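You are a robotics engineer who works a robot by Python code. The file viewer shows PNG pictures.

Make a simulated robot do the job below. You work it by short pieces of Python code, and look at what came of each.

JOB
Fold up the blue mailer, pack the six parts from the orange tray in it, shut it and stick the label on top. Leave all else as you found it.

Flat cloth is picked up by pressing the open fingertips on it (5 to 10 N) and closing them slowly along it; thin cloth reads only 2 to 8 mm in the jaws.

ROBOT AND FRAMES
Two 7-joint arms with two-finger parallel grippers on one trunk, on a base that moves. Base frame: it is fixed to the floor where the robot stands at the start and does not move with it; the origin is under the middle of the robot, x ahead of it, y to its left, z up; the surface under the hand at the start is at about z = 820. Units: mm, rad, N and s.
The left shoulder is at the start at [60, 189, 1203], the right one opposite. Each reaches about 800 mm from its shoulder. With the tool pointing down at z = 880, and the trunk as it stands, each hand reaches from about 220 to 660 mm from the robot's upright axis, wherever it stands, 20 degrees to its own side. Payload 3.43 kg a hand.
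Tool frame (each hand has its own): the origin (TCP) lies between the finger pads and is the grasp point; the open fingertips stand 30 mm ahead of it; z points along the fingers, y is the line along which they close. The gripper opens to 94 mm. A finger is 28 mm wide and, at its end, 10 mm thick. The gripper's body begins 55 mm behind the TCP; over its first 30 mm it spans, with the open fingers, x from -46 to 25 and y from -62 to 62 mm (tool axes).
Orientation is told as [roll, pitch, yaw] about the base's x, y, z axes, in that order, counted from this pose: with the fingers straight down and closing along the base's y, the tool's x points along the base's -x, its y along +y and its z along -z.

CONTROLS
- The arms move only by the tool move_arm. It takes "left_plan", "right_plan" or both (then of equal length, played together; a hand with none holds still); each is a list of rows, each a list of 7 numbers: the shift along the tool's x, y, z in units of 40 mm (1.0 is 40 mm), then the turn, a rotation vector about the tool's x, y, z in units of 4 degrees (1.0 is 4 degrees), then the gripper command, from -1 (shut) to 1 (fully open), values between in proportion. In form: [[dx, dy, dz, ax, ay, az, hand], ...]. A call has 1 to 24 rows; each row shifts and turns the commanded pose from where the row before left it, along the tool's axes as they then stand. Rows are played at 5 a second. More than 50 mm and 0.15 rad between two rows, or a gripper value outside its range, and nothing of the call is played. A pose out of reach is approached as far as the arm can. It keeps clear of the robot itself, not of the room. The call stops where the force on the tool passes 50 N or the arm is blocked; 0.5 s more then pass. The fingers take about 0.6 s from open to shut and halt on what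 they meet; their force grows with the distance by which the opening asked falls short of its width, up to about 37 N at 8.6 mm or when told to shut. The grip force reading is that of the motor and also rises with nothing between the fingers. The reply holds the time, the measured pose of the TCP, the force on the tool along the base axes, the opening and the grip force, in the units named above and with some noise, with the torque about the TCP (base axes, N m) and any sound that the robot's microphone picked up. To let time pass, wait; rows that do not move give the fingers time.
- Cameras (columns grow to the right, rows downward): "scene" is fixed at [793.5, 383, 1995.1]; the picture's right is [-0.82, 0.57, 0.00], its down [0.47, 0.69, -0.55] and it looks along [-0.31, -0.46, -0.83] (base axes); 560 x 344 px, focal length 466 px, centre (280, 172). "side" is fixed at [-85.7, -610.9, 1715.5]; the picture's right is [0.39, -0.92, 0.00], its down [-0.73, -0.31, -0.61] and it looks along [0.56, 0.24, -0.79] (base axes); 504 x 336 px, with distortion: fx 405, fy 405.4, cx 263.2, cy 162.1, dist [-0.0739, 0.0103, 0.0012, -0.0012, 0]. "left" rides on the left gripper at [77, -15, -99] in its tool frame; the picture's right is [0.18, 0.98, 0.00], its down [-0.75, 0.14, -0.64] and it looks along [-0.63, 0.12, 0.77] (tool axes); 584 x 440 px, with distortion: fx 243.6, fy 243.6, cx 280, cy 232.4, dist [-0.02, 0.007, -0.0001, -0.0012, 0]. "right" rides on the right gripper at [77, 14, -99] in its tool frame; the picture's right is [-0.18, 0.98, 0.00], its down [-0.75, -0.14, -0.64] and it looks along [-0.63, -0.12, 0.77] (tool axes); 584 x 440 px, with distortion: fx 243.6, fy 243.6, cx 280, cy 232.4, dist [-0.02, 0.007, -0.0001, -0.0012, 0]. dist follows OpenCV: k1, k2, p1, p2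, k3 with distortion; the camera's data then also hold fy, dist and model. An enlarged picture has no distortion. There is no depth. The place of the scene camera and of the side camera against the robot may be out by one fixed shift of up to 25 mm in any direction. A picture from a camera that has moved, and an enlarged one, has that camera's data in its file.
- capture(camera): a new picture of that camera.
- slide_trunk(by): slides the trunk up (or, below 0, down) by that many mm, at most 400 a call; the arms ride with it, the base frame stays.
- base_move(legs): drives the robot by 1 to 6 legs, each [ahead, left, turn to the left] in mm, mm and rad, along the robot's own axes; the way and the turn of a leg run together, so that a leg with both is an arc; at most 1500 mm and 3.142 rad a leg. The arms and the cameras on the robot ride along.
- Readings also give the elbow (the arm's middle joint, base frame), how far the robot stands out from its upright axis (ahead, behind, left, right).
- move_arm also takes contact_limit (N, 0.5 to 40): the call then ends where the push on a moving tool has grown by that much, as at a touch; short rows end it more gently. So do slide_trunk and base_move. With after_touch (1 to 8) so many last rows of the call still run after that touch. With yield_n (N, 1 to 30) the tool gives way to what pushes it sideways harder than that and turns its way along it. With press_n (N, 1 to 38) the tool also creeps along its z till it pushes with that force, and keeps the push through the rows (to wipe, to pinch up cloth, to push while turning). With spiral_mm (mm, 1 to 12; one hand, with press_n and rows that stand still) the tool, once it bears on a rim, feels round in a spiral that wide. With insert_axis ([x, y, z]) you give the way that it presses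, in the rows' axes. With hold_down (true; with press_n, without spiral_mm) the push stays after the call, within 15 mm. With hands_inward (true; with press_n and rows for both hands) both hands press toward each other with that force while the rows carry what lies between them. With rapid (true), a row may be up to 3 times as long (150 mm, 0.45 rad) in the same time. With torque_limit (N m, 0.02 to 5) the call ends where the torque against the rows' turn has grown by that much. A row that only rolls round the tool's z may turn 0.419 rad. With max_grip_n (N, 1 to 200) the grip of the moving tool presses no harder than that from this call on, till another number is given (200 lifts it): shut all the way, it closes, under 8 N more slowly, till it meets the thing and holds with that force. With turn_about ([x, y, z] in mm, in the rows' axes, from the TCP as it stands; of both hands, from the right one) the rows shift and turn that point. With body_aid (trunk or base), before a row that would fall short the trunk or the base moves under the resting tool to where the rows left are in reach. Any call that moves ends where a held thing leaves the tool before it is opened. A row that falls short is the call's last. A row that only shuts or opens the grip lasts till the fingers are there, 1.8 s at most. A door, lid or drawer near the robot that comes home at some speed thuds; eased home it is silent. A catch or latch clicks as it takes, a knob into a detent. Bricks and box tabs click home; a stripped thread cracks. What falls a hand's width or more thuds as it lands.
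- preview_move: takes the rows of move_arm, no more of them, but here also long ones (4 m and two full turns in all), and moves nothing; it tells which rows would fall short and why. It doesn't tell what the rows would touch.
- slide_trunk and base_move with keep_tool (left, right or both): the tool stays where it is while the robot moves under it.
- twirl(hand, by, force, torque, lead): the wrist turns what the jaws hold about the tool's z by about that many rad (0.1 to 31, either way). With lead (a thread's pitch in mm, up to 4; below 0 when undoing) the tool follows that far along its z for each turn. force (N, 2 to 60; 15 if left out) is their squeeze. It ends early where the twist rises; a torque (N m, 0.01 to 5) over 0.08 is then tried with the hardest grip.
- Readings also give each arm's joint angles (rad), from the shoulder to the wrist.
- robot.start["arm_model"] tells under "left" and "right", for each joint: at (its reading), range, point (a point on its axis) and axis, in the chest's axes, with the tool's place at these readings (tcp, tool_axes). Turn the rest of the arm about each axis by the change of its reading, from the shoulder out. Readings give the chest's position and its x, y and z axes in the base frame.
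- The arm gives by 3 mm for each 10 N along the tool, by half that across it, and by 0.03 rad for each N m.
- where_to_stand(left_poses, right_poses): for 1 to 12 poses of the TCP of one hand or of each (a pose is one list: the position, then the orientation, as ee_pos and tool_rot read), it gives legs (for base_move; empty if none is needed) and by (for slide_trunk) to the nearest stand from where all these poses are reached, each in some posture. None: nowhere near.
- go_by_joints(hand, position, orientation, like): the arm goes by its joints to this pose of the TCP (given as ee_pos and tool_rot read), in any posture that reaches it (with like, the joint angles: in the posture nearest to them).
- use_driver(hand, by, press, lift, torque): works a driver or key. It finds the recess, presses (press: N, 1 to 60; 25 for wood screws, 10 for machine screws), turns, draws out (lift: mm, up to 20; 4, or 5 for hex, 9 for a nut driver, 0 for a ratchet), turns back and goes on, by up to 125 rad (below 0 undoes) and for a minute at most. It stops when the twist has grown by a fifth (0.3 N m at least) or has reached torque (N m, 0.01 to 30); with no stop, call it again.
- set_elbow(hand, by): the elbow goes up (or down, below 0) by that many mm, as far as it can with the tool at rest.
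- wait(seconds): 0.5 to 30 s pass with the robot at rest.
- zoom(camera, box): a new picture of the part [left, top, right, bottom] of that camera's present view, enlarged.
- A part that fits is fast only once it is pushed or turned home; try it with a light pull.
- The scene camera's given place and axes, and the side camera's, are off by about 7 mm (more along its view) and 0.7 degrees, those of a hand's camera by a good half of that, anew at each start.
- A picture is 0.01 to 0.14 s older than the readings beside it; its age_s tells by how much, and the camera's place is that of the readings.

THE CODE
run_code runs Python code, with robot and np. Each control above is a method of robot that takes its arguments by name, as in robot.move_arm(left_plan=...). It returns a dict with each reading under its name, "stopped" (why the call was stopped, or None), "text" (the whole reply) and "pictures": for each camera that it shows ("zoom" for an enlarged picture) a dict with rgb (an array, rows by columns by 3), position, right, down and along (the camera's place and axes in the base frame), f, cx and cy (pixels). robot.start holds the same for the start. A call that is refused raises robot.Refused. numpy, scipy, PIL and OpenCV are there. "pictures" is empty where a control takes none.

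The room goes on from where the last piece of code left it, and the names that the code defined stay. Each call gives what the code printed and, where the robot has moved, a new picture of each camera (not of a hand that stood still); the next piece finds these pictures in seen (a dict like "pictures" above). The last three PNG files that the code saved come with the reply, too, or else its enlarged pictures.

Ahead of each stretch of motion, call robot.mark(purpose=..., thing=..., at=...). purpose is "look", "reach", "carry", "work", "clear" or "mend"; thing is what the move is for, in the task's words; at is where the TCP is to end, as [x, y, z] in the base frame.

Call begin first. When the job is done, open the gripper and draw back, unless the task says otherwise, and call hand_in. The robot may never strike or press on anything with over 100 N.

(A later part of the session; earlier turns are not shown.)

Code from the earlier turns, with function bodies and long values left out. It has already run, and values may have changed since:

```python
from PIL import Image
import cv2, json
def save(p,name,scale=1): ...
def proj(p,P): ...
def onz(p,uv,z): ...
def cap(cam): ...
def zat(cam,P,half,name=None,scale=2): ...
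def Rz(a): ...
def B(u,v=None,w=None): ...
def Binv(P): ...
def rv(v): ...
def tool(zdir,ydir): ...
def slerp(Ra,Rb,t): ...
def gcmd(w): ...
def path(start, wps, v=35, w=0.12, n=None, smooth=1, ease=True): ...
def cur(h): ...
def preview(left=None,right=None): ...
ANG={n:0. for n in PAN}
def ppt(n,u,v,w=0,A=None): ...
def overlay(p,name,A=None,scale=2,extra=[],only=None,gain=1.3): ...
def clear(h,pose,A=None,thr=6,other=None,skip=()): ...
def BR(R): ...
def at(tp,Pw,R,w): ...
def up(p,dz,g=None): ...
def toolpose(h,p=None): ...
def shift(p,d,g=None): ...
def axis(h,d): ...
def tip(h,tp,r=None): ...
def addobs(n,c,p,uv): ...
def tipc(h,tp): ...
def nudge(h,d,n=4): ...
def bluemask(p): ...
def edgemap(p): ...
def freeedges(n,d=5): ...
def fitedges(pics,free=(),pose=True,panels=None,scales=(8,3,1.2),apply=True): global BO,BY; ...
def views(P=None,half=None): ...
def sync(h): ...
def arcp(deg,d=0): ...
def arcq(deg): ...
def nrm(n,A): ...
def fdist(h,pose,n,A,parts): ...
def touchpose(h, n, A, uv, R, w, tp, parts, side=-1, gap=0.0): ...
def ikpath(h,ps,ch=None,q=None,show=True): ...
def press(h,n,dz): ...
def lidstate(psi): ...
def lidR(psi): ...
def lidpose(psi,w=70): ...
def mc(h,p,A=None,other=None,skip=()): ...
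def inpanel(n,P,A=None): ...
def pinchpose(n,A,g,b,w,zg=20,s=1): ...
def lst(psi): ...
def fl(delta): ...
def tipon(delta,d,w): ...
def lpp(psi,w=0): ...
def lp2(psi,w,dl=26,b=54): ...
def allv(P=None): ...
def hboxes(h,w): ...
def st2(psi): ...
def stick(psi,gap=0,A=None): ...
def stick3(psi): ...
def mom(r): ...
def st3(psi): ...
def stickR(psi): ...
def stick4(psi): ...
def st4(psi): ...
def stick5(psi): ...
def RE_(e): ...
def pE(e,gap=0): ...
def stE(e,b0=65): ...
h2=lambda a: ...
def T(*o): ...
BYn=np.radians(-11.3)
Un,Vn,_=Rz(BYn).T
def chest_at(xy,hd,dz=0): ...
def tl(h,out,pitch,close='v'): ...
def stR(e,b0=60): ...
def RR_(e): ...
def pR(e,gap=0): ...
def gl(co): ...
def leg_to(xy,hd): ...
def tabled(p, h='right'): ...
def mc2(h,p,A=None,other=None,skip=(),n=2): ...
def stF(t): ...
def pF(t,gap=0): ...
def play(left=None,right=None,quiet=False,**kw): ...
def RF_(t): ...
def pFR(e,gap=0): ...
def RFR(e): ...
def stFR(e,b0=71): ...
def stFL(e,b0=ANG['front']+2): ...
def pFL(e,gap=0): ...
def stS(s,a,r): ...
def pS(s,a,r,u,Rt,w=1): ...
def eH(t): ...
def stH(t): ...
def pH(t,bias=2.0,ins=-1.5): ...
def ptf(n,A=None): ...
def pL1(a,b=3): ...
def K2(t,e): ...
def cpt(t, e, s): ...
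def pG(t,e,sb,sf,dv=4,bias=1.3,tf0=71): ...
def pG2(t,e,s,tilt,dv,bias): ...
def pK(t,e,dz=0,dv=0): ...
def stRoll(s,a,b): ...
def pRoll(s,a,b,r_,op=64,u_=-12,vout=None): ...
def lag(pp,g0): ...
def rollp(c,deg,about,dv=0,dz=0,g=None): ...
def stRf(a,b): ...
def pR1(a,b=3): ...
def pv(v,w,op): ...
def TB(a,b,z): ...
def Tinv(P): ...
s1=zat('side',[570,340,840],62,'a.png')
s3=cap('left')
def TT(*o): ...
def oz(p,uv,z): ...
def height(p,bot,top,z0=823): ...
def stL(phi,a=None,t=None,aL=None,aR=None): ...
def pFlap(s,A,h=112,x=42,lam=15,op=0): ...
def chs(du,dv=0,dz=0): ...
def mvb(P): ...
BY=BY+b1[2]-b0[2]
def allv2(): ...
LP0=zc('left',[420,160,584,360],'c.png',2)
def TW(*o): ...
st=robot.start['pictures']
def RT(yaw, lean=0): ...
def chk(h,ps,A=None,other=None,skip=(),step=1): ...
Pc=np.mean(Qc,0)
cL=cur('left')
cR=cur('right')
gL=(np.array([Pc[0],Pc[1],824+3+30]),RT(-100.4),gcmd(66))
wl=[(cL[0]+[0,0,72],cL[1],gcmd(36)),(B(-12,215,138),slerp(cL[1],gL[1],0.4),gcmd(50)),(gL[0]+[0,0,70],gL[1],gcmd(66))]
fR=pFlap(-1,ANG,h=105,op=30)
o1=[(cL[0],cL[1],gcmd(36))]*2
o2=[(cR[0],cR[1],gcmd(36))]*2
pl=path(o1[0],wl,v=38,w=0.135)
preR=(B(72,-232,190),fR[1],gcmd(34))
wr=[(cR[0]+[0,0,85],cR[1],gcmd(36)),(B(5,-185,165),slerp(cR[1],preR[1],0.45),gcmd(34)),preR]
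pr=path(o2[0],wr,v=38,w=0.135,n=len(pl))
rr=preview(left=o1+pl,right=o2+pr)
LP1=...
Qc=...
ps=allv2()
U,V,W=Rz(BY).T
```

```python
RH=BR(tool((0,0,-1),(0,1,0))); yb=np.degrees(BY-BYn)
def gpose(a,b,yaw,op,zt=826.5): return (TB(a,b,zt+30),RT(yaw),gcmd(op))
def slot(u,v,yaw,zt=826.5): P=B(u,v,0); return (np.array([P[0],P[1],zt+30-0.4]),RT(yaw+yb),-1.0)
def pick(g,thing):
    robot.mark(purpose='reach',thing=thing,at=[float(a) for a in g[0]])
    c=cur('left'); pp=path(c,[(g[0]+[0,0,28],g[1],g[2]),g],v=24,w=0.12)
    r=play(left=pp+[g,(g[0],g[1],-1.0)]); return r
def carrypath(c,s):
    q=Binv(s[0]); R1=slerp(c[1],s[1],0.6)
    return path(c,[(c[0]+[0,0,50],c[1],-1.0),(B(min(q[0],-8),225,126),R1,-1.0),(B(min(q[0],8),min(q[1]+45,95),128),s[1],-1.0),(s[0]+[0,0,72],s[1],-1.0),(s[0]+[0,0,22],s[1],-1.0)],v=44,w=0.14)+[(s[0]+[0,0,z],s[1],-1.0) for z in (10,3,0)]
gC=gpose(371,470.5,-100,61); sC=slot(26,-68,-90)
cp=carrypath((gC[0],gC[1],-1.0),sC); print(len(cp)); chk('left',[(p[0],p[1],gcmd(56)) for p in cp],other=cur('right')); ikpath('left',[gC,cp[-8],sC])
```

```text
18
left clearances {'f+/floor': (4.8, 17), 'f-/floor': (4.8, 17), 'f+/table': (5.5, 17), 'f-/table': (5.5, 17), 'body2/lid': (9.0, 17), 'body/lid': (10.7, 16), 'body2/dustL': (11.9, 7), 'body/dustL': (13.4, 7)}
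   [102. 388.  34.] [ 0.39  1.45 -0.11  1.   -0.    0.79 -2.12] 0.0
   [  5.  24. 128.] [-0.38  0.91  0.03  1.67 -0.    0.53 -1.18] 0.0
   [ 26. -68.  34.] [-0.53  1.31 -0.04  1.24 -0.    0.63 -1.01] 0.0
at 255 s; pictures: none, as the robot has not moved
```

```python
r=pick(gC,'brown carton of hose tees')
w=r['left_gripper_width']
if 42<w<50 and r['stopped'] is None:
    robot.mark(purpose='carry',thing='brown carton of hose tees into the blue mailer',at=[float(a) for a in sC[0]])
    r=play(left=carrypath(cur('left'),sC))
    zat('side',B(20,0,40),70,'a.png')
```

```text
t 257.6 stopped: None {'left_mean force': [-0.09, 0.18, 0.05], 'right_mean force': [0.23, -0.12, 0.1], "left joints allow a turn about the tool's z of": [0.873, -5.061], 'stops so far': '2, the hardest at 70 N'}
  left P [668.1 346.3 855.8] cmd-P [-2.25  0.45  0.7 ] dR 0.2 F [-0.5, -0.9, -0.2] T [0.05, 0.04, 0.0] w 46.2 17.3 q [ 0.39  1.46 -0.1   0.97  0.    0.81 -2.12]
t 262.1 stopped: None {"left joints allow a turn about the tool's z of": [1.92, -4.014], 'stops so far': '2, the hardest at 70 N'}
  left P [507.4 -88.2 854.7] cmd-P [ 2.19 -0.55  1.4 ] dR 0.3 F [-0.6, -0.1, -1.4] T [0.0, -0.05, 0.0] w 46.2 17.6 q [-0.53  1.27  0.06  1.19  0.    0.63 -1.01]
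at 262 s; pictures: scene, left, side, a.png
```

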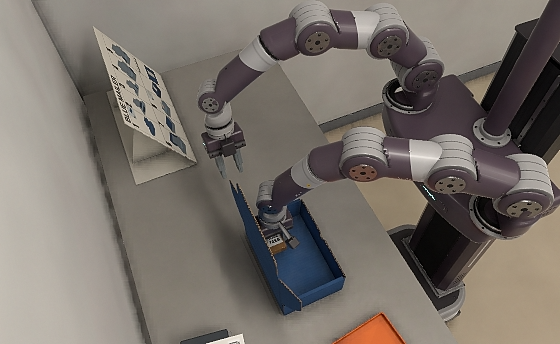

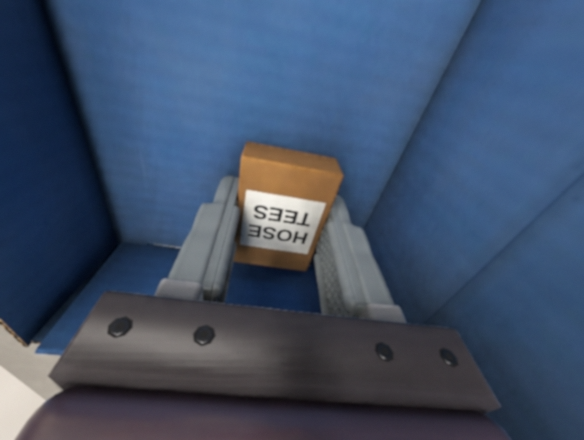

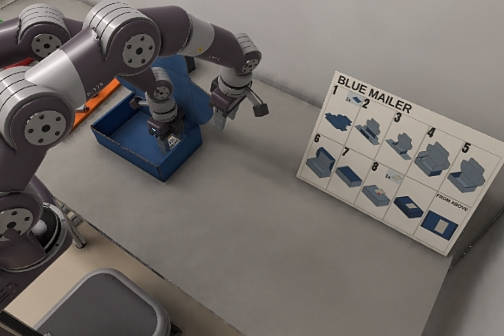

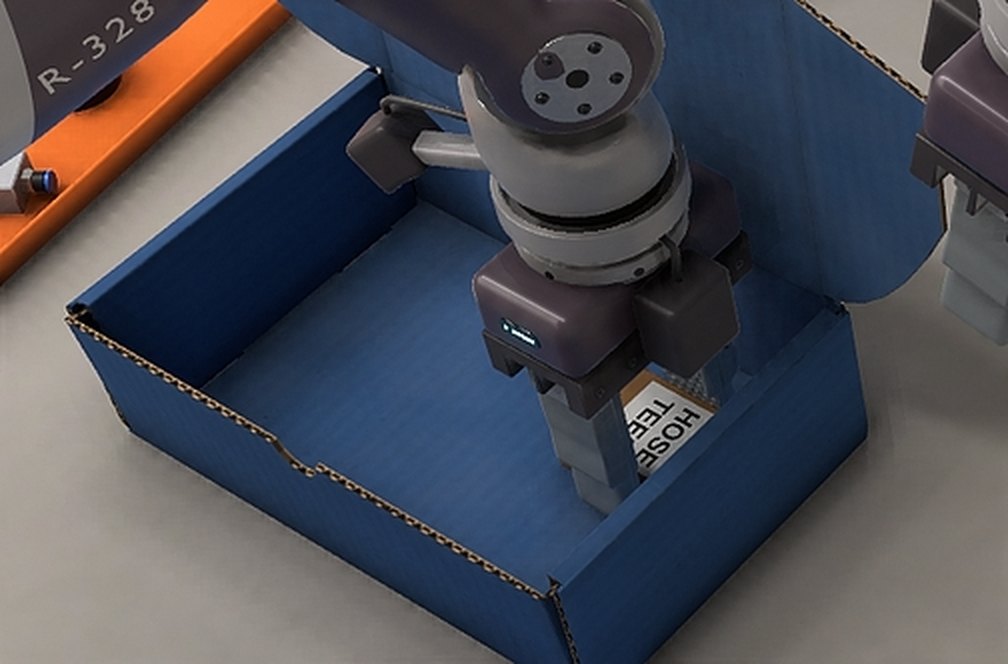

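```python
def backpath(c,g,op,stop=0):
    q=Binv(c[0]); o=gcmd(op); R1=slerp(c[1],g[1],0.45)
    w=[(c[0]+[0,0,72],c[1],o),(B(min(q[0],8),min(q[1]+45,95),128),c[1],o),(B(min(q[0],-8),225,126),R1,g[2]),(g[0]+[0,0,58],g[1],g[2])]
    if stop: return [(c[0],c[1],o)]+path((c[0],c[1],o),w,v=44,w=0.14)
    return [(c[0],c[1],o)]+path((c[0],c[1],o),w+[(g[0]+[0,0,24],g[1],g[2])],v=44,w=0.14)+[(g[0]+[0,0,z],g[1],g[2]) for z in (11,3,0)]
def fetch(g,s,op,thing,wr):
    bp=backpath(cur('left'),g,op); chk('left',bp,other=cur('right'),skip=('floor',))
    cp=carrypath((g[0],g[1],-1.0),s); chk('left',[(p[0],p[1],gcmd(wr[1]+8)) for p in cp],other=cur('right'),skip=('floor',)); print(len(bp),len(cp))
    robot.mark(purpose='reach',thing=thing,at=[float(a) for a in g[0]])
    r=play(left=bp+[g,(g[0],g[1],-1.0)])
    if wr[0]<r['left_gripper_width']<wr[1] and r['stopped'] is None:
        robot.mark(purpose='carry',thing=thing+' into the blue mailer',at=[float(a) for a in s[0]])
        r=play(left=carrypath(cur('left'),s))
    return r
gT=gpose(293.3,472.7,-76.7,57); sT=slot(26,5,-90)
r=fetch(gT,sT,57,'white timer',(38,46))
z=zat('side',[500,300,840],75,'a.png')
```

```text
left clearances {'f+/table': (5.5, 0), 'f-/table': (5.5, 0), 'body2/lid': (9.0, 0), 'body/lid': (10.7, 0), 'F+/back': (13.3, 0), 'hands': (96.0, 0)}
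left clearances {'f+/table': (5.5, 15), 'f-/table': (5.5, 15), 'body2/lid': (9.0, 15), 'body/lid': (10.7, 14), 'body2/dustL': (12.4, 7), 'hands': (169.0, 12)}
19 16
t 267.9 stopped: None {'left_mean force': [-0.13, 0.09, 0.34], 'right_mean force': [0.02, -0.06, -0.05], "left joints allow a turn about the tool's z of": [1.222, -4.712], 'stops so far': '2, the hardest at 70 N'}
  left P [589.7 365.2 853.7] cmd-P [ 0.39 -1.07  2.8 ] dR 0.3 F [0.4, 0.6, 0.2] T [0.06, 0.01, 0.01] w 43.4 17.4 q [ 0.46  1.13  0.18  1.32  0.    0.5  -1.78]
t 272.0 stopped: None {"left joints allow a turn about the tool's z of": [1.745, -4.189], 'stops so far': '2, the hardest at 70 N'}
  left P [520.2 -17.2 854. ] cmd-P [2.49 0.27 2.1 ] dR 0.1 F [-1.1, -0.2, -0.5] T [0.02, 0.04, 0.02] w 43.4 17.4 q [-0.4   1.11  0.23  1.29  0.    0.5  -1.15]
at 272 s; pictures: scene, left, side, a.png
```

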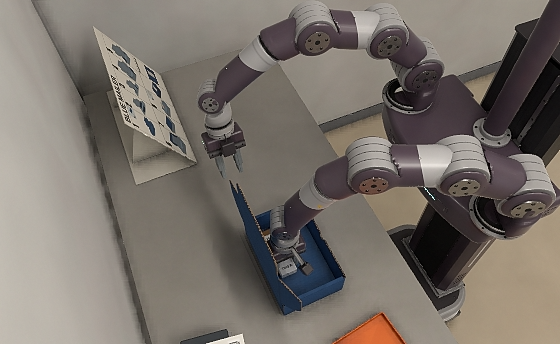

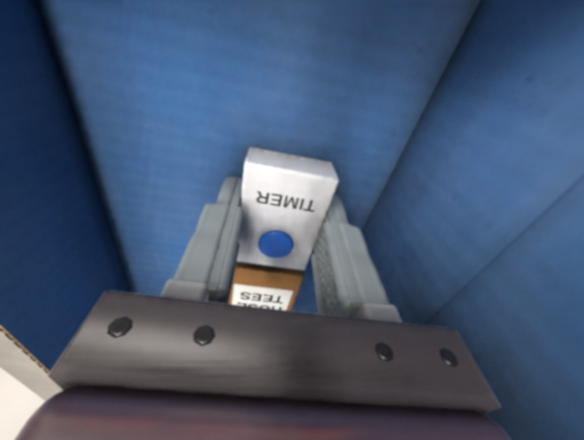

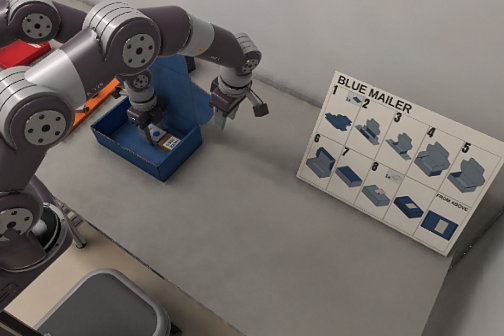

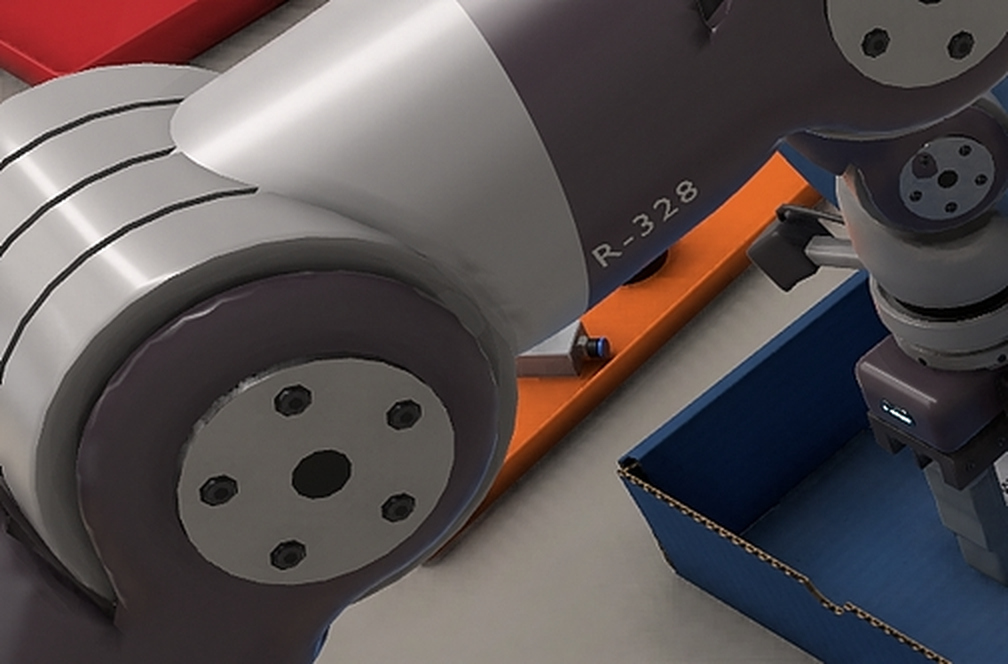

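```python
gG=gpose(318.5,382,-97,57,828); sG=slot(26,67,-90,827.3)
r=fetch(gG,sG,54,'round pressure gauge',(36,46))
```

```text
left clearances {'f+/table': (5.5, 0), 'f-/table': (5.5, 0), 'body2/lid': (9.0, 0), 'body/lid': (10.7, 0), 'body2/dustL': (11.6, 6), 'body/dustL': (13.1, 6), 'hands': (169.0, 0)}
left clearances {'f+/table': (6.3, 12), 'f-/table': (6.3, 12), 'body2/dustL': (8.2, 5), 'body2/lid': (9.1, 11), 'body/dustL': (9.4, 5), 'body/lid': (10.7, 11), 'hands': (231.0, 8)}
15 13
t 277.4 stopped: None {'left_mean force': [0.19, 0.14, 0.0], 'right_mean force': [-0.17, 0.11, 0.05], "left joints allow a turn about the tool's z of": [1.047, -4.887], 'stops so far': '2, the hardest at 70 N'}
  left P [596.7 268.5 856.5] cmd-P [0.33 1.75 1.5 ] dR 0.2 F [-0.3, 0.2, 0.0] T [-0.01, -0.01, 0.0] w 39.1 17.4 q [ 0.25  1.12  0.2   1.35  0.    0.47 -1.93]
t 280.2 stopped: None {"left joints allow a turn about the tool's z of": [1.745, -4.189], 'stops so far': '2, the hardest at 70 N'}
  left P [534.2  41.6 855.3] cmd-P [-0.38  2.46  1.6 ] dR 0.1 F [-0.7, 0.5, 2.7] T [0.0, 0.02, 0.01] w 39.1 17.5 q [-0.27  1.07  0.25  1.38  0.    0.43 -1.28]
at 280 s; pictures: scene, left, side
```

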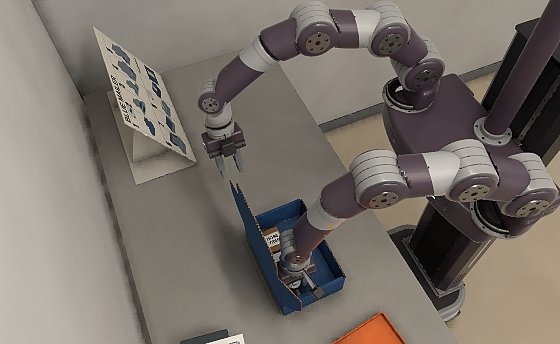

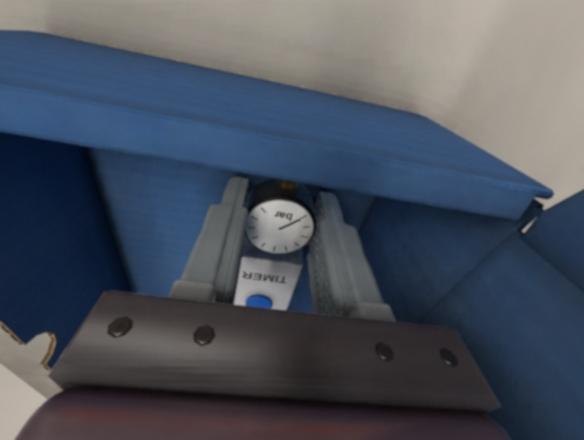

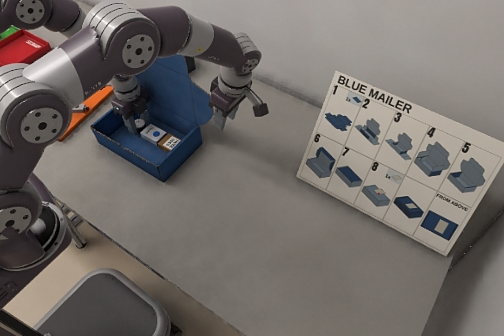

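```python
def tortho(p,ar,br,z,s=4):
    As=np.arange(ar[1],ar[0],-1/s); Bs=np.arange(br[1],br[0],-1/s); Aa,Bb=np.meshgrid(As,Bs,indexing='ij')
    P=np.stack([(Aa.ravel()+214)*Un[0]+Bb.ravel()*Vn[0],(Aa.ravel()+214)*Un[1]+Bb.ravel()*Vn[1],np.full(Aa.size,z)],-1)
    uv=proj(p,P).astype(np.float32)-0.5
    im=np.ascontiguousarray(cv2.remap(np.array(p['rgb']).astype(np.uint8),uv[:,0].reshape(Aa.shape),uv[:,1].reshape(Aa.shape),cv2.INTER_CUBIC))
    for a in range(int(np.ceil(ar[0]/20)*20),int(ar[1]),20):
        rr=int((ar[1]-a)*s); cv2.putText(im,str(a),(2,rr+4),0,0.4,(255,255,255),1)
        for b in range(int(np.ceil(br[0]/20)*20),int(br[1]),20): cv2.drawMarker(im,(int((br[1]-b)*s),rr),(255,255,255),cv2.MARKER_CROSS,5,1)
    for b in range(int(np.ceil(br[0]/20)*20),int(br[1]),20): cv2.putText(im,str(b),(int((br[1]-b)*s)-12,12),0,0.4,(255,255,255),1)
    return im
ims=[tortho(p,(100,280),(400,560),840) for p in (st['side'],st['left'],LP1,s3)]
Image.fromarray(np.concatenate([np.concatenate(ims[:2],1),np.concatenate(ims[2:],1)],0)).save('a.png')
```

```text
at 280 s; pictures: a.png
```

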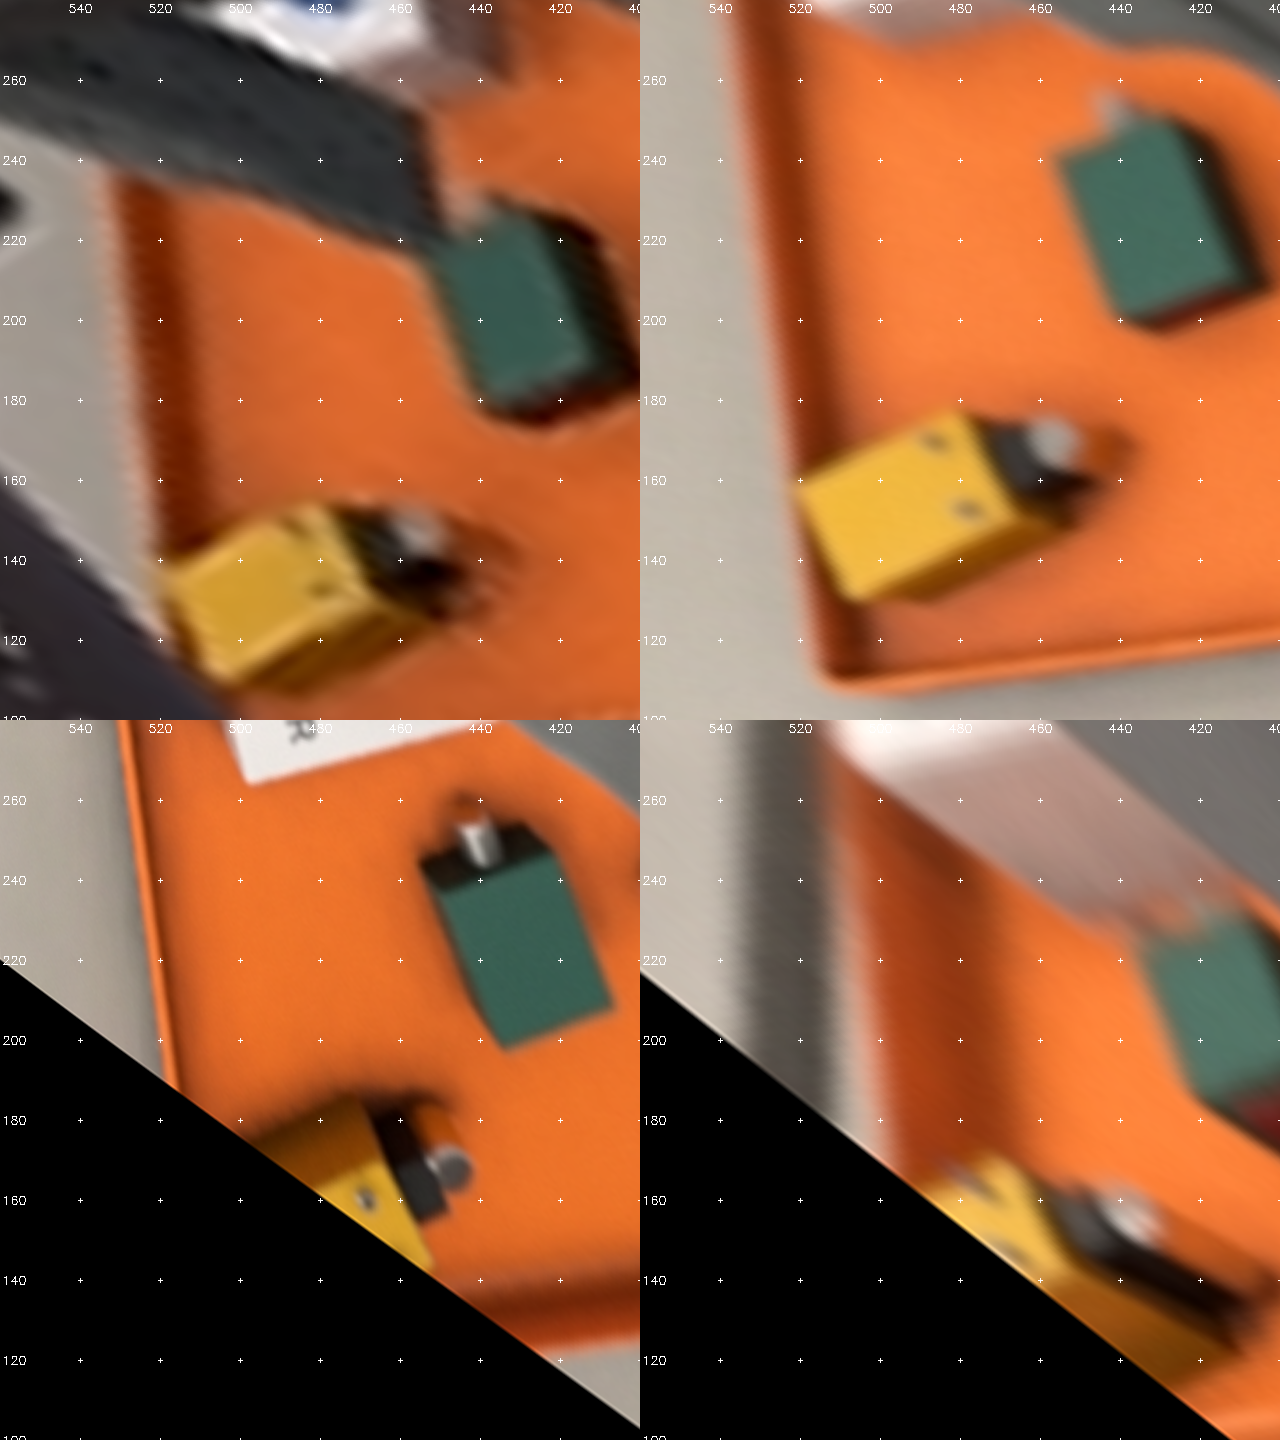

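```python
gV=gpose(242.8,355,-54.8,37,828); sV=slot(-38,-3,-90,827.5)
r=fetch(gV,sV,53,'silver valve',(18,28))
zat('scene',B(0,0,30),70,'a.png')
```

```text
left clearances {'f+/table': (6.3, 0), 'f-/table': (6.3, 0), 'body2/lid': (9.1, 0), 'body2/dustL': (10.4, 5), 'body/lid': (10.7, 0), 'body/dustL': (11.8, 5), 'hands': (231.0, 0)}
left clearances {'f+/table': (6.5, 14), 'f-/table': (6.5, 14), 'F-/front': (12.1, 14), 'hands': (168.0, 11)}
14 15
t 284.7 stopped: None {'left_mean force': [0.08, 0.1, -0.01], 'right_mean force': [-0.08, -0.15, 0.09], "left joints allow a turn about the tool's z of": [1.745, -4.189], 'stops so far': '2, the hardest at 70 N'}
  left P [517.8 260.7 855. ] cmd-P [-0.29 -2.09  3.  ] dR 0.3 F [-0.5, -0.2, -0.2] T [0.03, 0.05, -0.02] w 23.2 17.7 q [ 0.24  0.9   0.4   1.61  0.01  0.23 -1.2 ]
t 288.5 stopped: None {"left joints allow a turn about the tool's z of": [1.92, -4.014], 'stops so far': '2, the hardest at 70 N'}
  left P [457.6 -14.6 854.8] cmd-P [0.69 1.28 2.3 ] dR 0.2 F [-0.3, 0.4, 2.9] T [-0.05, 0.01, -0.03] w 23.2 18.0 q [-0.47  0.96  0.37  1.47  0.01  0.33 -1.08]
at 289 s; pictures: scene, left, side, a.png
```

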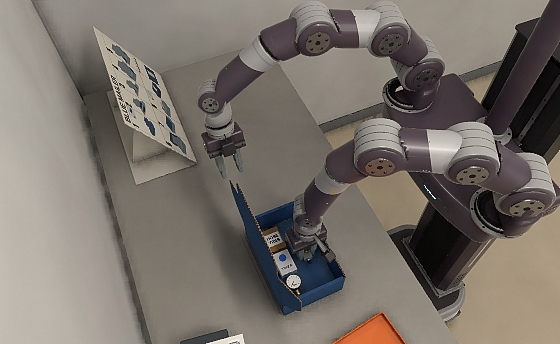

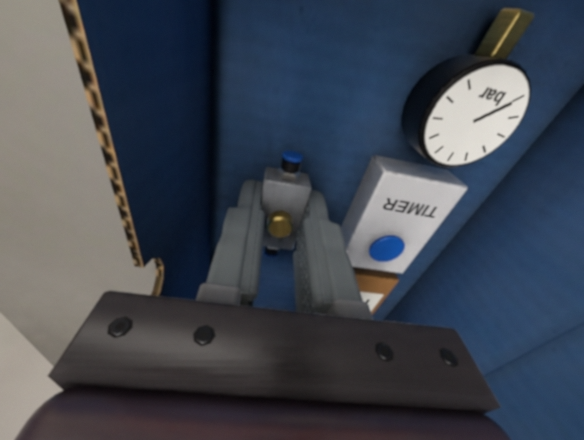

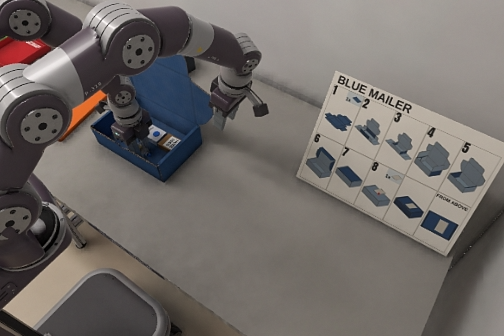

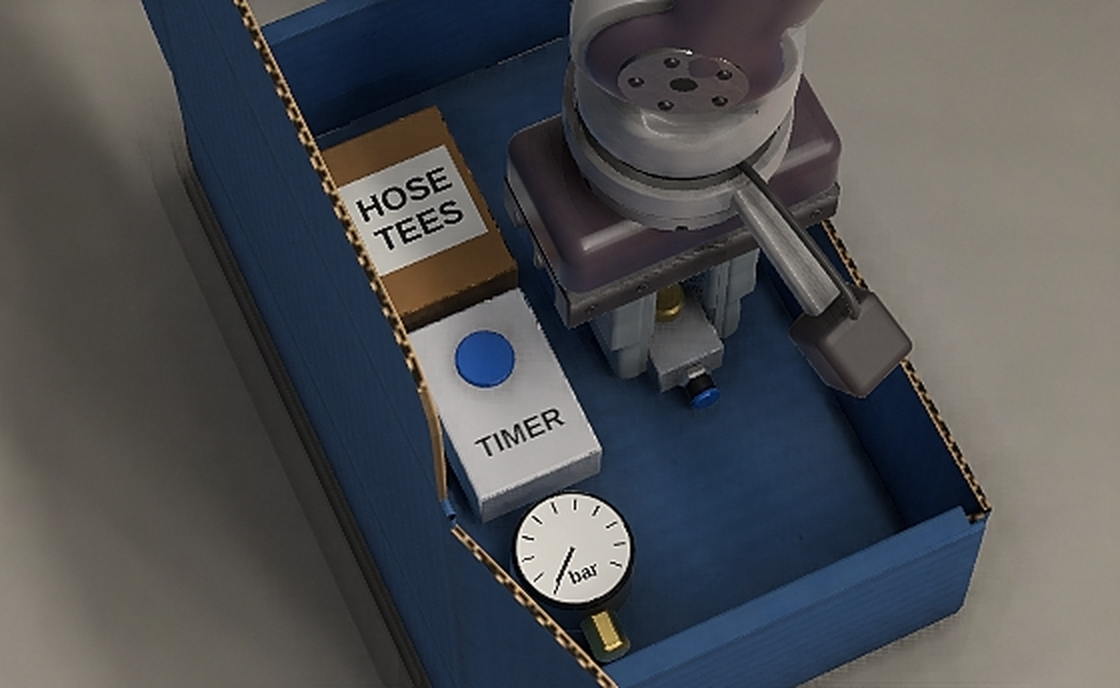

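```python
p=cap('left'); print('gauge stub end',Binv(onz(p,np.array([517,10]),832)))
gS=gpose(219.8,425.9,22.4,46,828); sS=slot(-36,-75,0,827.6)
bp=backpath(cur('left'),gS,36); chk('left',bp,other=cur('right'),skip=('floor',))
cp=carrypath((gS[0],gS[1],-1.0),sS); chk('left',[(p[0],p[1],gcmd(42)) for p in cp],other=cur('right'),skip=('floor',)); print(len(bp),len(cp))
robot.mark(purpose='reach',thing='green sensor',at=[float(a) for a in gS[0]])
r=play(left=bp+[gS,(gS[0],gS[1],-1.0)])
LP2=cap('left'); save(LP2,'a.png',2)
Image.fromarray(tortho(LP2,(100,220),(420,540),844,6)).save('b.png')
if 27<r['left_gripper_width']<35 and r['stopped'] is None:
    robot.mark(purpose='carry',thing='green sensor into the blue mailer',at=[float(a) for a in sS[0]])
    r=play(left=carrypath(cur('left'),sS))
```

```text
gauge stub end [25.9  97.37  9.9 ]
left clearances {'f+/table': (6.5, 0), 'f-/table': (6.5, 0), 'F-/front': (12.1, 0), 'hands': (168.0, 0)}
left clearances {'f+/table': (6.6, 16), 'f-/table': (6.6, 16), 'F-/spineR': (7.3, 13), 'F-/inR': (7.3, 13), 'F-/earFR': (10.8, 13), 'f-/inR': (12.3, 13), 'F-/outR': (13.8, 13), 'hands': (100.0, 13)}
23 17
t 291.8 stopped: None {"left joints allow a turn about the tool's z of": [2.269, -3.665], 'stops so far': '2, the hardest at 70 N'}
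  left P [501.6 230.5 939.9] cmd-P [-0.94 -1.19  3.36] dR 0.3 F [-0.4, -0.1, 0.4] T [-0.01, -0.03, 0.02] w 44.8 0.0 q [ 0.15  0.61  0.44  1.77 -0.    0.32 -0.66]
t 296.1 stopped: None {'left_mean force': [-0.1, 0.1, 0.04], 'right_mean force': [0.02, 0.09, 0.14], "left joints allow a turn about the tool's z of": [2.967, -2.967], 'stops so far': '2, the hardest at 70 N'}
  left P [507.  333.3 856. ] cmd-P [ 1.84 -0.66  2.  ] dR 0.1 F [0.2, 0.2, -0.9] T [-0.01, 0.01, 0.0] w 31.2 18.1 q [ 0.43  0.87  0.47  1.57  0.    0.23 -0.03]
t 300.7 stopped: None {"left joints allow a turn about the tool's z of": [3.665, -2.269], 'stops so far': '2, the hardest at 70 N'}
  left P [447.4 -84.4 854.8] cmd-P [-0.06 -0.11  2.4 ] dR 0.3 F [0.0, -0.3, -0.5] T [0.02, 0.0, -0.02] w 31.2 17.9 q [-0.61  1.04  0.35  1.27 -0.01  0.48  0.64]
at 301 s; pictures: scene, left, side, a.png, b.png
```

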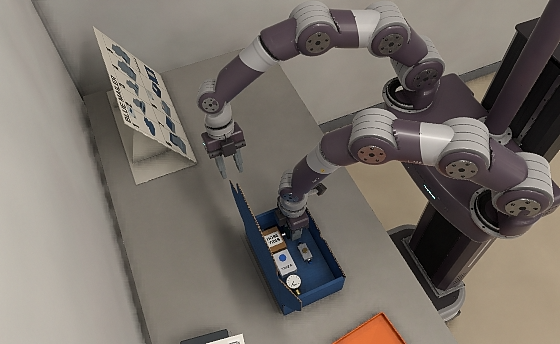

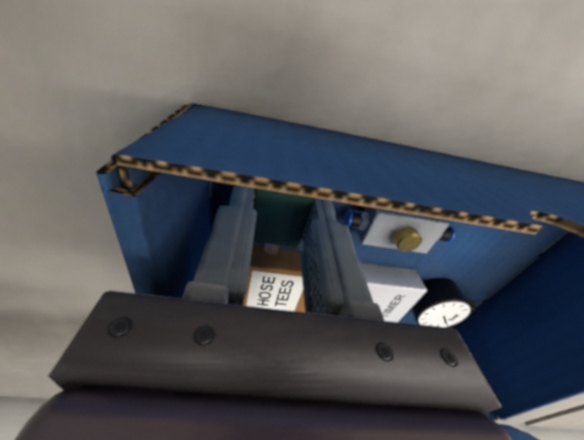

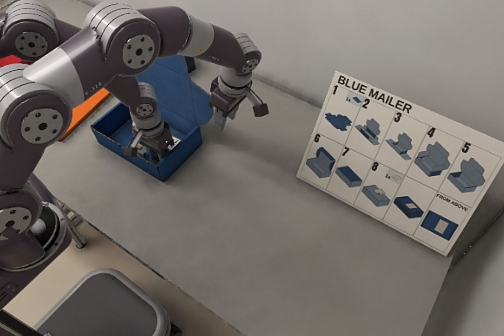

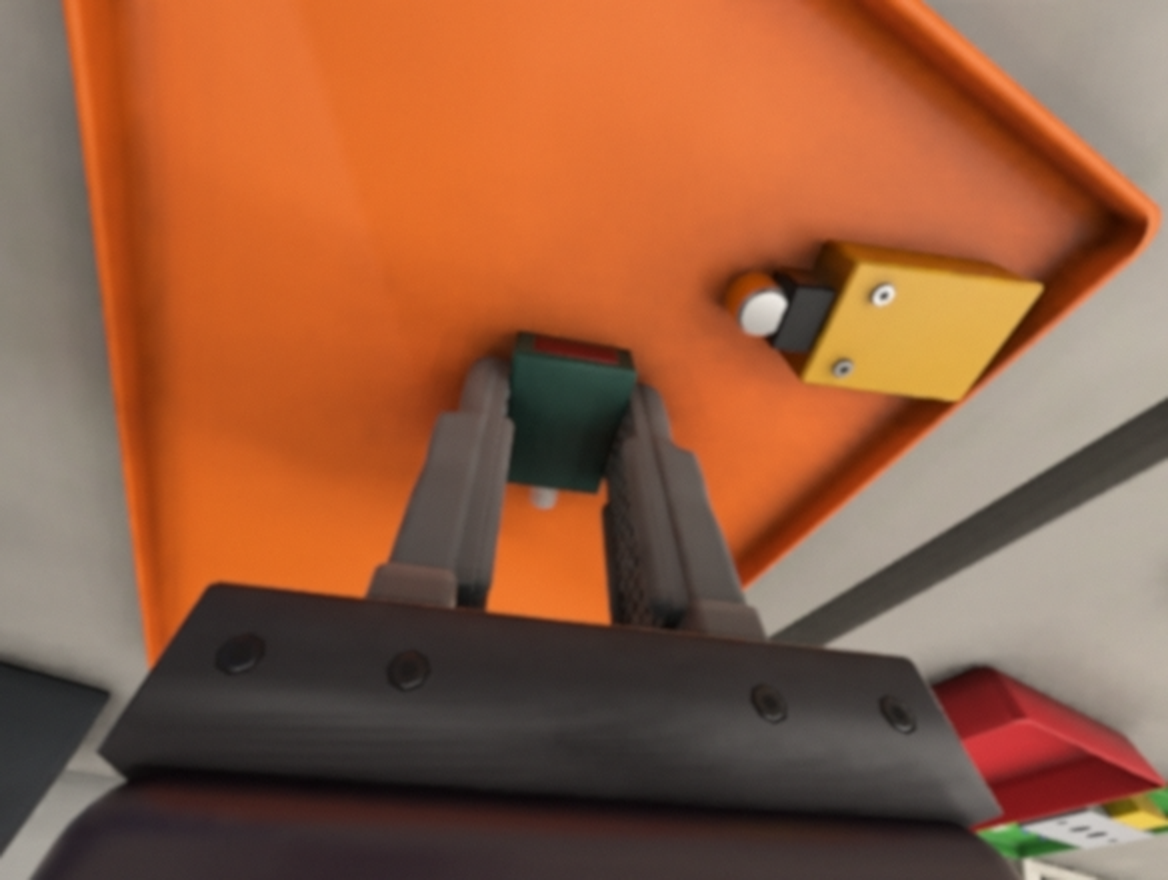

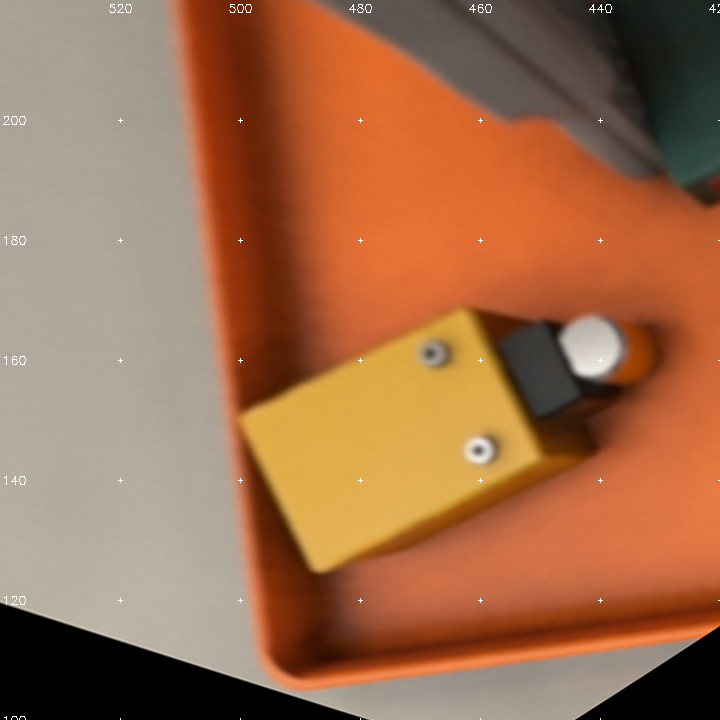

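```python
a=TW((LP2,(803,381)),(LP1,(52,340))); b=TW((LP2,(856,260)),(LP1,(8,367))); TW((LP2,(762,313)),(LP1,(75,378)))
zs=(a[2]+b[2])/2
Q=np.array([oz(LP2,c,zs) for c in [(803,381),(856,260),(1045,284),(956,402)]]); print(Q,Q.mean(0),np.linalg.norm(Q-np.roll(Q,-1,0),axis=1))
dd=(Q[2]-Q[1])+(Q[3]-Q[0]); print(np.degrees(np.arctan2(dd[1],dd[0])))
for z in (823.5,834): print('rim',[oz(LP2,c,z) for c in [(840,0),(885,0),(920,0),(1090,205),(1125,205),(1160,210)]])
print(Tinv(LP2['position']))
```

```text
[169.6 464.7 840.4] [0.7 0.7]
[143.3 451.8 839.4] [0. 0.]
[163.4 445.3 836.1] [0.4 0.4]
[[169.3 465.7 839.9]
 [143.4 451.4 839.9]
 [123.1 491.2 839.9]
 [151.1 504.7 839.9]] [146.73 478.25 839.9 ] [29.59 44.68 31.08 43.04]
116.03914854150686
rim [array([114.5, 419.1, 823.5]), array([109.9, 426.1, 823.5]), array([106.3, 431.6, 823.5]), array([104.2, 497.2, 823.5]), array([ 99.8, 504. , 823.5]), array([ 95.8, 512. , 823.5])]
rim [array([117.6, 415.8, 834. ]), array([113.4, 422.3, 834. ]), array([110.1, 427.3, 834. ]), array([108.2, 487.3, 834. ]), array([104.2, 493.5, 834. ]), array([100.5, 500.9, 834. ])]
[151.46 380.58 947.59]
at 301 s; pictures: none, as the robot has not moved
```

```python
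gW=gpose(150.2,472.6,-64,42,829.5); sW=slot(-38,75,-90,829)
r=fetch(gW,sW,41,'yellow limit switch',(25,34))
zat('scene',B(0,0,30),70,'a.png')
```

```text
left clearances {'f+/table': (6.6, 0), 'f-/table': (6.6, 0), 'F-/spineR': (7.8, 0), 'F-/inR': (7.8, 0), 'F-/earFR': (11.3, 0), 'f-/inR': (12.8, 0), 'hands': (100.0, 0)}
left clearances {'f+/table': (8.0, 14), 'f-/table': (8.0, 14), 'F-/front': (9.1, 14), 'f-/front': (13.0, 14), 'hands': (244.0, 11)}
19 15
t 306.8 stopped: None {'left_mean force': [-0.03, 0.13, 0.19], 'right_mean force': [-0.05, 0.08, -0.03], "left joints allow a turn about the tool's z of": [1.222, -4.712], 'stops so far': '2, the hardest at 70 N'}
  left P [450.7 391.7 856.4] cmd-P [-0.96  0.37  3.1 ] dR 0.2 F [-0.4, 0.5, -0.2] T [0.01, 0.03, -0.01] w 29.1 17.7 q [ 0.63  0.77  0.59  1.65  0.    0.14 -1.74]
t 310.9 stopped: None {"left joints allow a turn about the tool's z of": [1.745, -4.189], 'stops so far': '2, the hardest at 70 N'}
  left P [472.2  64.5 857.9] cmd-P [ 0.09 -1.08  0.7 ] dR 0.2 F [-0.2, 0.2, -0.2] T [0.02, 0.01, -0.01] w 29.1 17.8 q [-0.29  0.87  0.47  1.56  0.02  0.24 -1.27]
at 311 s; pictures: scene, left, side, a.png
```

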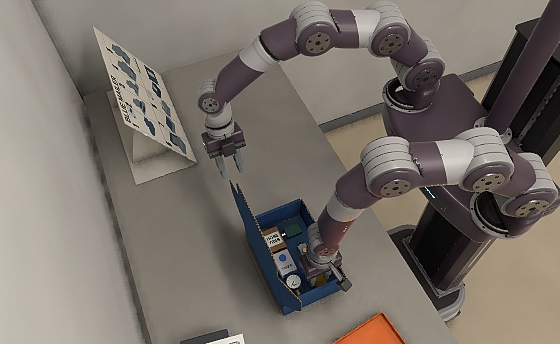

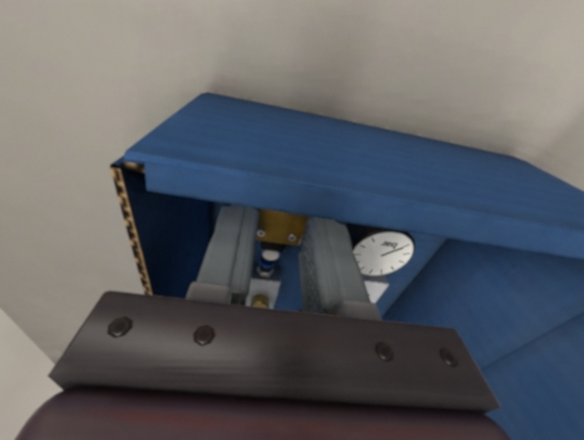

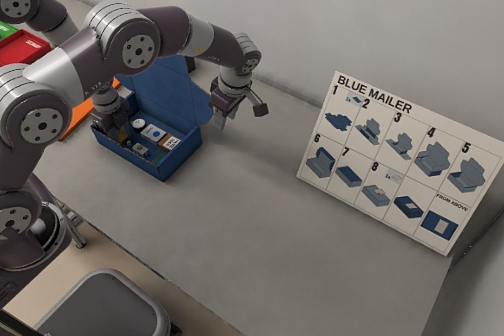

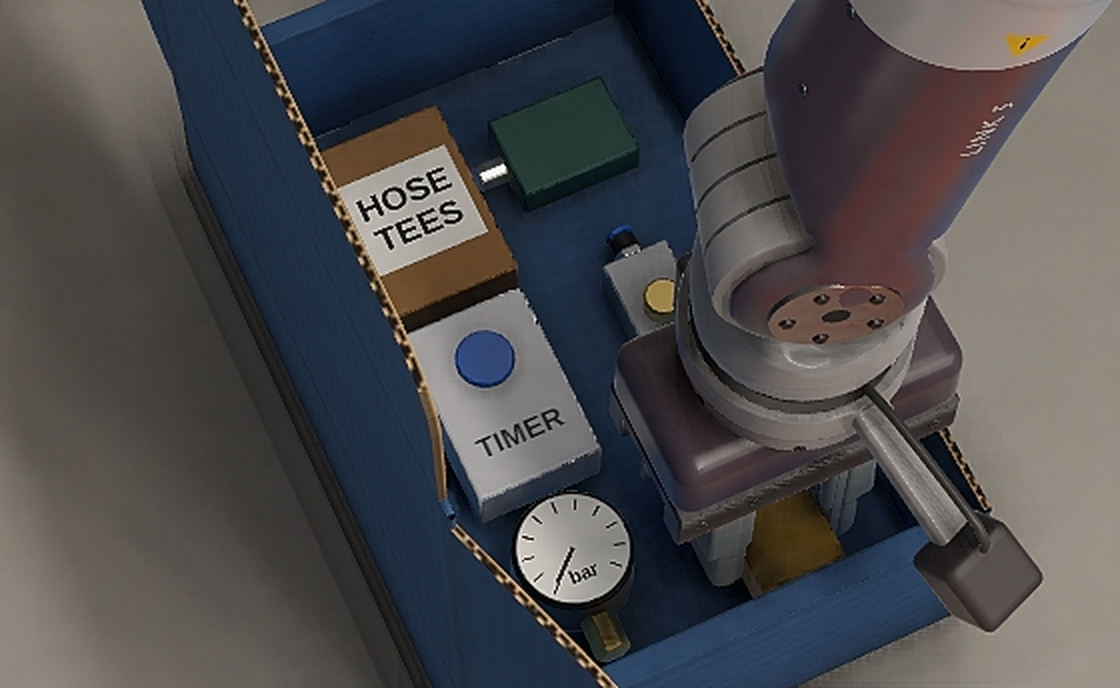

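```python
def lidf(A):
    O=ppt('lid',154.45,0,-0.75,A); eh=ppt('lid',155.45,0,-0.75,A)-O; n=ppt('lid',154.45,0,0.25,A)-O; return O,eh,n
def mkR(z,x): z=z/np.linalg.norm(z); x=x-z*(x@z); x/=np.linalg.norm(x); return np.stack([x,np.cross(z,x),z],1)
def pCross(A,op,hc=119,ins=17,beta=35,off=0,back=0):
    O,eh,n=lidf(A); b=np.radians(beta); z=-(np.cos(b)*V+np.sin(b)*eh); R=mkR(z,np.cos(b)*eh-np.sin(b)*V)
    return at((0,0,30-ins+back),O+hc*eh+114.07*V+(31.6+off)*n,R,op)
def Rpit(p): p=np.radians(p); return mkR(np.sin(p)*U-np.cos(p)*W,-V)
def pTuck(A,pit,op,d2=42,v=62,gap=0):
    R=Rpit(pit); sg=np.sign(R[:,1]@(-U*np.cos(np.radians(pit))-W*np.sin(np.radians(pit))))
    return at((0,sg*op/2,30),ppt('tuck',313.47+d2,v,-1.5-gap,A),R,op)
def pBack(A,op=0,gap=2):
    R=mkR(-(V+W),W-V); return at((0,0,30),B(85.5+gap+op/2+15,35,22),R,op)
A47=stL(47,90,0)
LS=[pFlap(1,stL(0,25),h=92),pFlap(1,stL(0,95),h=92),pFlap(1,stL(25,95),h=92),pFlap(1,A47,h=92)]
X=pCross(A47,65); K=pBack(A47)
print('left'); ikpath('left',LS+path(LS[-1],[X],n=4)+path(X,[K],n=3))
print(mc2('left',pCross(A47,78,off=-2),A47,n=6)); print(mc2('left',K,A47,n=5))
RS=[pFlap(-1,stL(0,0),h=92),pFlap(-1,stL(0,95),h=92),pFlap(-1,stL(25,95),h=92),pFlap(-1,A47,h=92)]
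TS=[(47,0,20,60),(47,45,15,60),(47,80,12,60),(47,105,12,60),(60,105,23,60),(71,103,32,60)]
TP=[pTuck(stL(f,90,t),p,o) for f,t,p,o in TS]
print('right'); ikpath('right',RS+path(RS[-1],[TP[0]],n=3)+TP)
for (f,t,p,o),q in zip(TS,TP): print((f,t),mc2('right',q,stL(f,90,t),X if f==47 else K,n=6))
```

```text
left
   [ 63. 159. 193.] [ 0.05  0.65  0.32  1.49  0.42  0.62 -1.49] 0.0
   [ 35. 110. 193.] [-0.21  0.38  0.64  1.51 -0.22  0.38  0.52] 0.0
   [-12. 110. 161.] [-0.31  0.29  0.82  1.89  0.45 -0.57 -0.04] 0.0
   [-38. 114. 118.] [-0.4   0.48  1.16  1.73  0.39 -1.29  0.1 ] 0.0
   [-36. 116. 122.] [-0.25  0.39  1.1   1.82  0.12 -1.11  0.36] 0.0
   [-34. 119. 127.] [ 0.05  0.46  0.86  1.9  -0.58 -0.91  1.08] 0.0
   [-31. 123. 132.] [ 0.28  0.7   0.65  1.84 -1.21 -1.03  1.86] 0.0
   [-30. 125. 135.] [ 0.35  0.83  0.58  1.77 -1.4  -1.18  2.18] 0.0
   [ 14. 102. 105.] [ 0.21  0.94  0.44  1.63 -1.46 -0.99  2.63] 0.0
   [58. 79. 74.] [ 0.11  1.36 -0.21  1.78 -1.52 -0.86  2.97] 17.9
   [103.  56.  43.] [ 0.01  1.43 -0.21  1.71 -1.32 -0.75  2.97] 77.3
f+/dustL 5 F+/dustL 5 f-/lid 9 F-/lid 9 f-/dustL 9 F-/dustL 9
body/lid -12 body/dustL -11 body/back -6 bump/back -6 bump/earBL -5
right
   [  84. -164.  193.] [ 0.05  0.75  0.41  1.09  0.33  0.93 -1.85] 0.0
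   [  35. -110.  193.] [-0.21  0.29  0.83  1.33 -0.17  0.44  0.42] 0.0
   [ -12. -110.  161.] [-0.3   0.17  1.01  1.73  0.43 -0.49 -0.09] 0.0
   [ -38. -114.  118.] [-0.35  0.33  1.36  1.58  0.31 -1.2   0.04] 0.0
   [-40. -55. 162.] [-0.44  0.14  1.12  1.79  0.26 -0.78 -0.43] 0.0
   [-42.   3. 205.] [-0.57  0.25  0.62  1.94  0.6  -0.29 -1.19] 0.0
   [-44.  62. 248.] [-0.71  0.26  0.59  1.58 -0.48  0.49 -0.49] 0.0
   [-44.  62. 248.] [-0.71  0.26  0.59  1.58 -0.48  0.49 -0.49] 0.0
   [-53.  62. 217.] [-0.69  0.34  0.58  1.57 -0.36  0.47 -0.6 ] 0.0
   [-43.  62. 191.] [-0.66  0.44  0.56  1.51 -0.27  0.48 -0.7 ] 0.0
   [-29.  62. 179.] [-0.64  0.5   0.55  1.46 -0.27  0.48 -0.73] 0.0
   [-49.  62. 151.] [-0.73  0.24  1.09  1.25 -0.81  0.36 -0.13] 0.0
   [-61.  62. 124.] [-0.81  0.07  1.55  0.95 -1.2   0.41  0.3 ] 0.0
(47, 0) f+/tuck -5 F+/tuck 3 hands 55 table 208
(47, 45) f+/tuck -1 f-/lid 22 f-/tuck 22 F+/tuck 22 hands 36 table 179
(47, 80) f+/tuck 2 f-/lid 8 hands 18 f-/tuck 22 F-/lid 22 F-/tuck 23
(47, 105) f+/tuck 2 f-/lid 8 hands 16 F+/tuck 17 F-/lid 23 F+/lid 27
(60, 105) f+/tuck 2 f-/lid 7 F+/tuck 16 F-/lid 22 F+/lid 26 f+/lid 27
(71, 103) f+/tuck 2 f-/lid 6 f+/front 8 F+/tuck 16 F-/lid 21 F+/lid 26
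at 311 s; pictures: none, as the robot has not moved
```

```python
c=cur('left'); c=(c[0]-[0,0,2],c[1],-1.0); o=gcmd(40)
def pre(s,dx,op=30):
    g=pFlap(s,ANG,h=92,op=op); n='dustL' if s>0 else 'dustR'
    ex=ppt(n,250,s*131,-0.75)-ppt(n,250,s*130,-0.75); return shift(g,ex*dx)
pL=pre(1,48); pRr=pre(-1,46)
wl=[(c[0]+[0,0,80],c[1],o),(B(-5,175,165),slerp(c[1],pL[1],0.6),gcmd(34)),pL]
pl=[c,(c[0],c[1],o)]+path((c[0],c[1],o),wl,v=34,w=0.12); print(len(pl))
pr=[cur('right')]*(len(pl)-5)+path(cur('right'),[pRr],n=5)
chk('left',pl,skip=('floor',)); chk('right',pr)
rr=preview(left=pl,right=pr)
if 'every row' in rr['text']:
    robot.mark(purpose='reach',thing="blue mailer: the lid's two dust flaps",at=[float(a) for a in pre(1,0)[0]])
    r=play(left=pl,right=pr)
    ps=allv2()
    A=fitedges(ps,free=('front','back','lid','dustL','dustR','tuck'))
    U,V,W=Rz(BY).T
    save(zat('scene',B(0,0,30),70),'a.png',2); overlay(ps[2],'b.png'); overlay(ps[3],'c.png')
```

```text
11
left clearances {'f+/table': (6.0, 0), 'f-/table': (6.0, 0), 'F-/front': (10.1, 1), 'f+/dustL': (11.0, 9), 'f-/front': (13.8, 1)}
right clearances {}
every row is in reach
t 313.9 stopped: None {"left joints allow a turn about the tool's z of": [1.396, -4.538], "right joints allow a turn about the tool's z of": [4.887, -1.047], 'stops so far': '2, the hardest at 70 N'}
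  left P [ 576.4  175.8 1013.1] cmd-P [ 0.58 -1.59  2.64] dR 0.3 F [-0.2, 0.7, -0.4] T [-0.02, 0.0, 0.03] w 29.7 0.1 q [ 0.16  0.59  0.38  1.52  0.43  0.63 -1.61]
  right P [ 544.  -239.7 1015.1] cmd-P [1.23 0.3  0.03] dR 0.3 F [-0.6, 0.4, 0.3] T [0.02, -0.01, 0.0] w 29.6 0.1 q [ 0.14  0.85  0.27  1.13  0.31  0.98 -1.93]
fit [495.67 -18.14 822.1 ] -10.26 {'front': np.float64(88.0), 'back': np.float64(87.6), 'lid': np.float64(1.4), 'dustL': np.float64(24.6), 'dustR': np.float64(-0.6), 'tuck': np.float64(-3.0)} inliers 619 of 1880
at 314 s; pictures: scene, right, left, side, a.png, b.png, c.png
```

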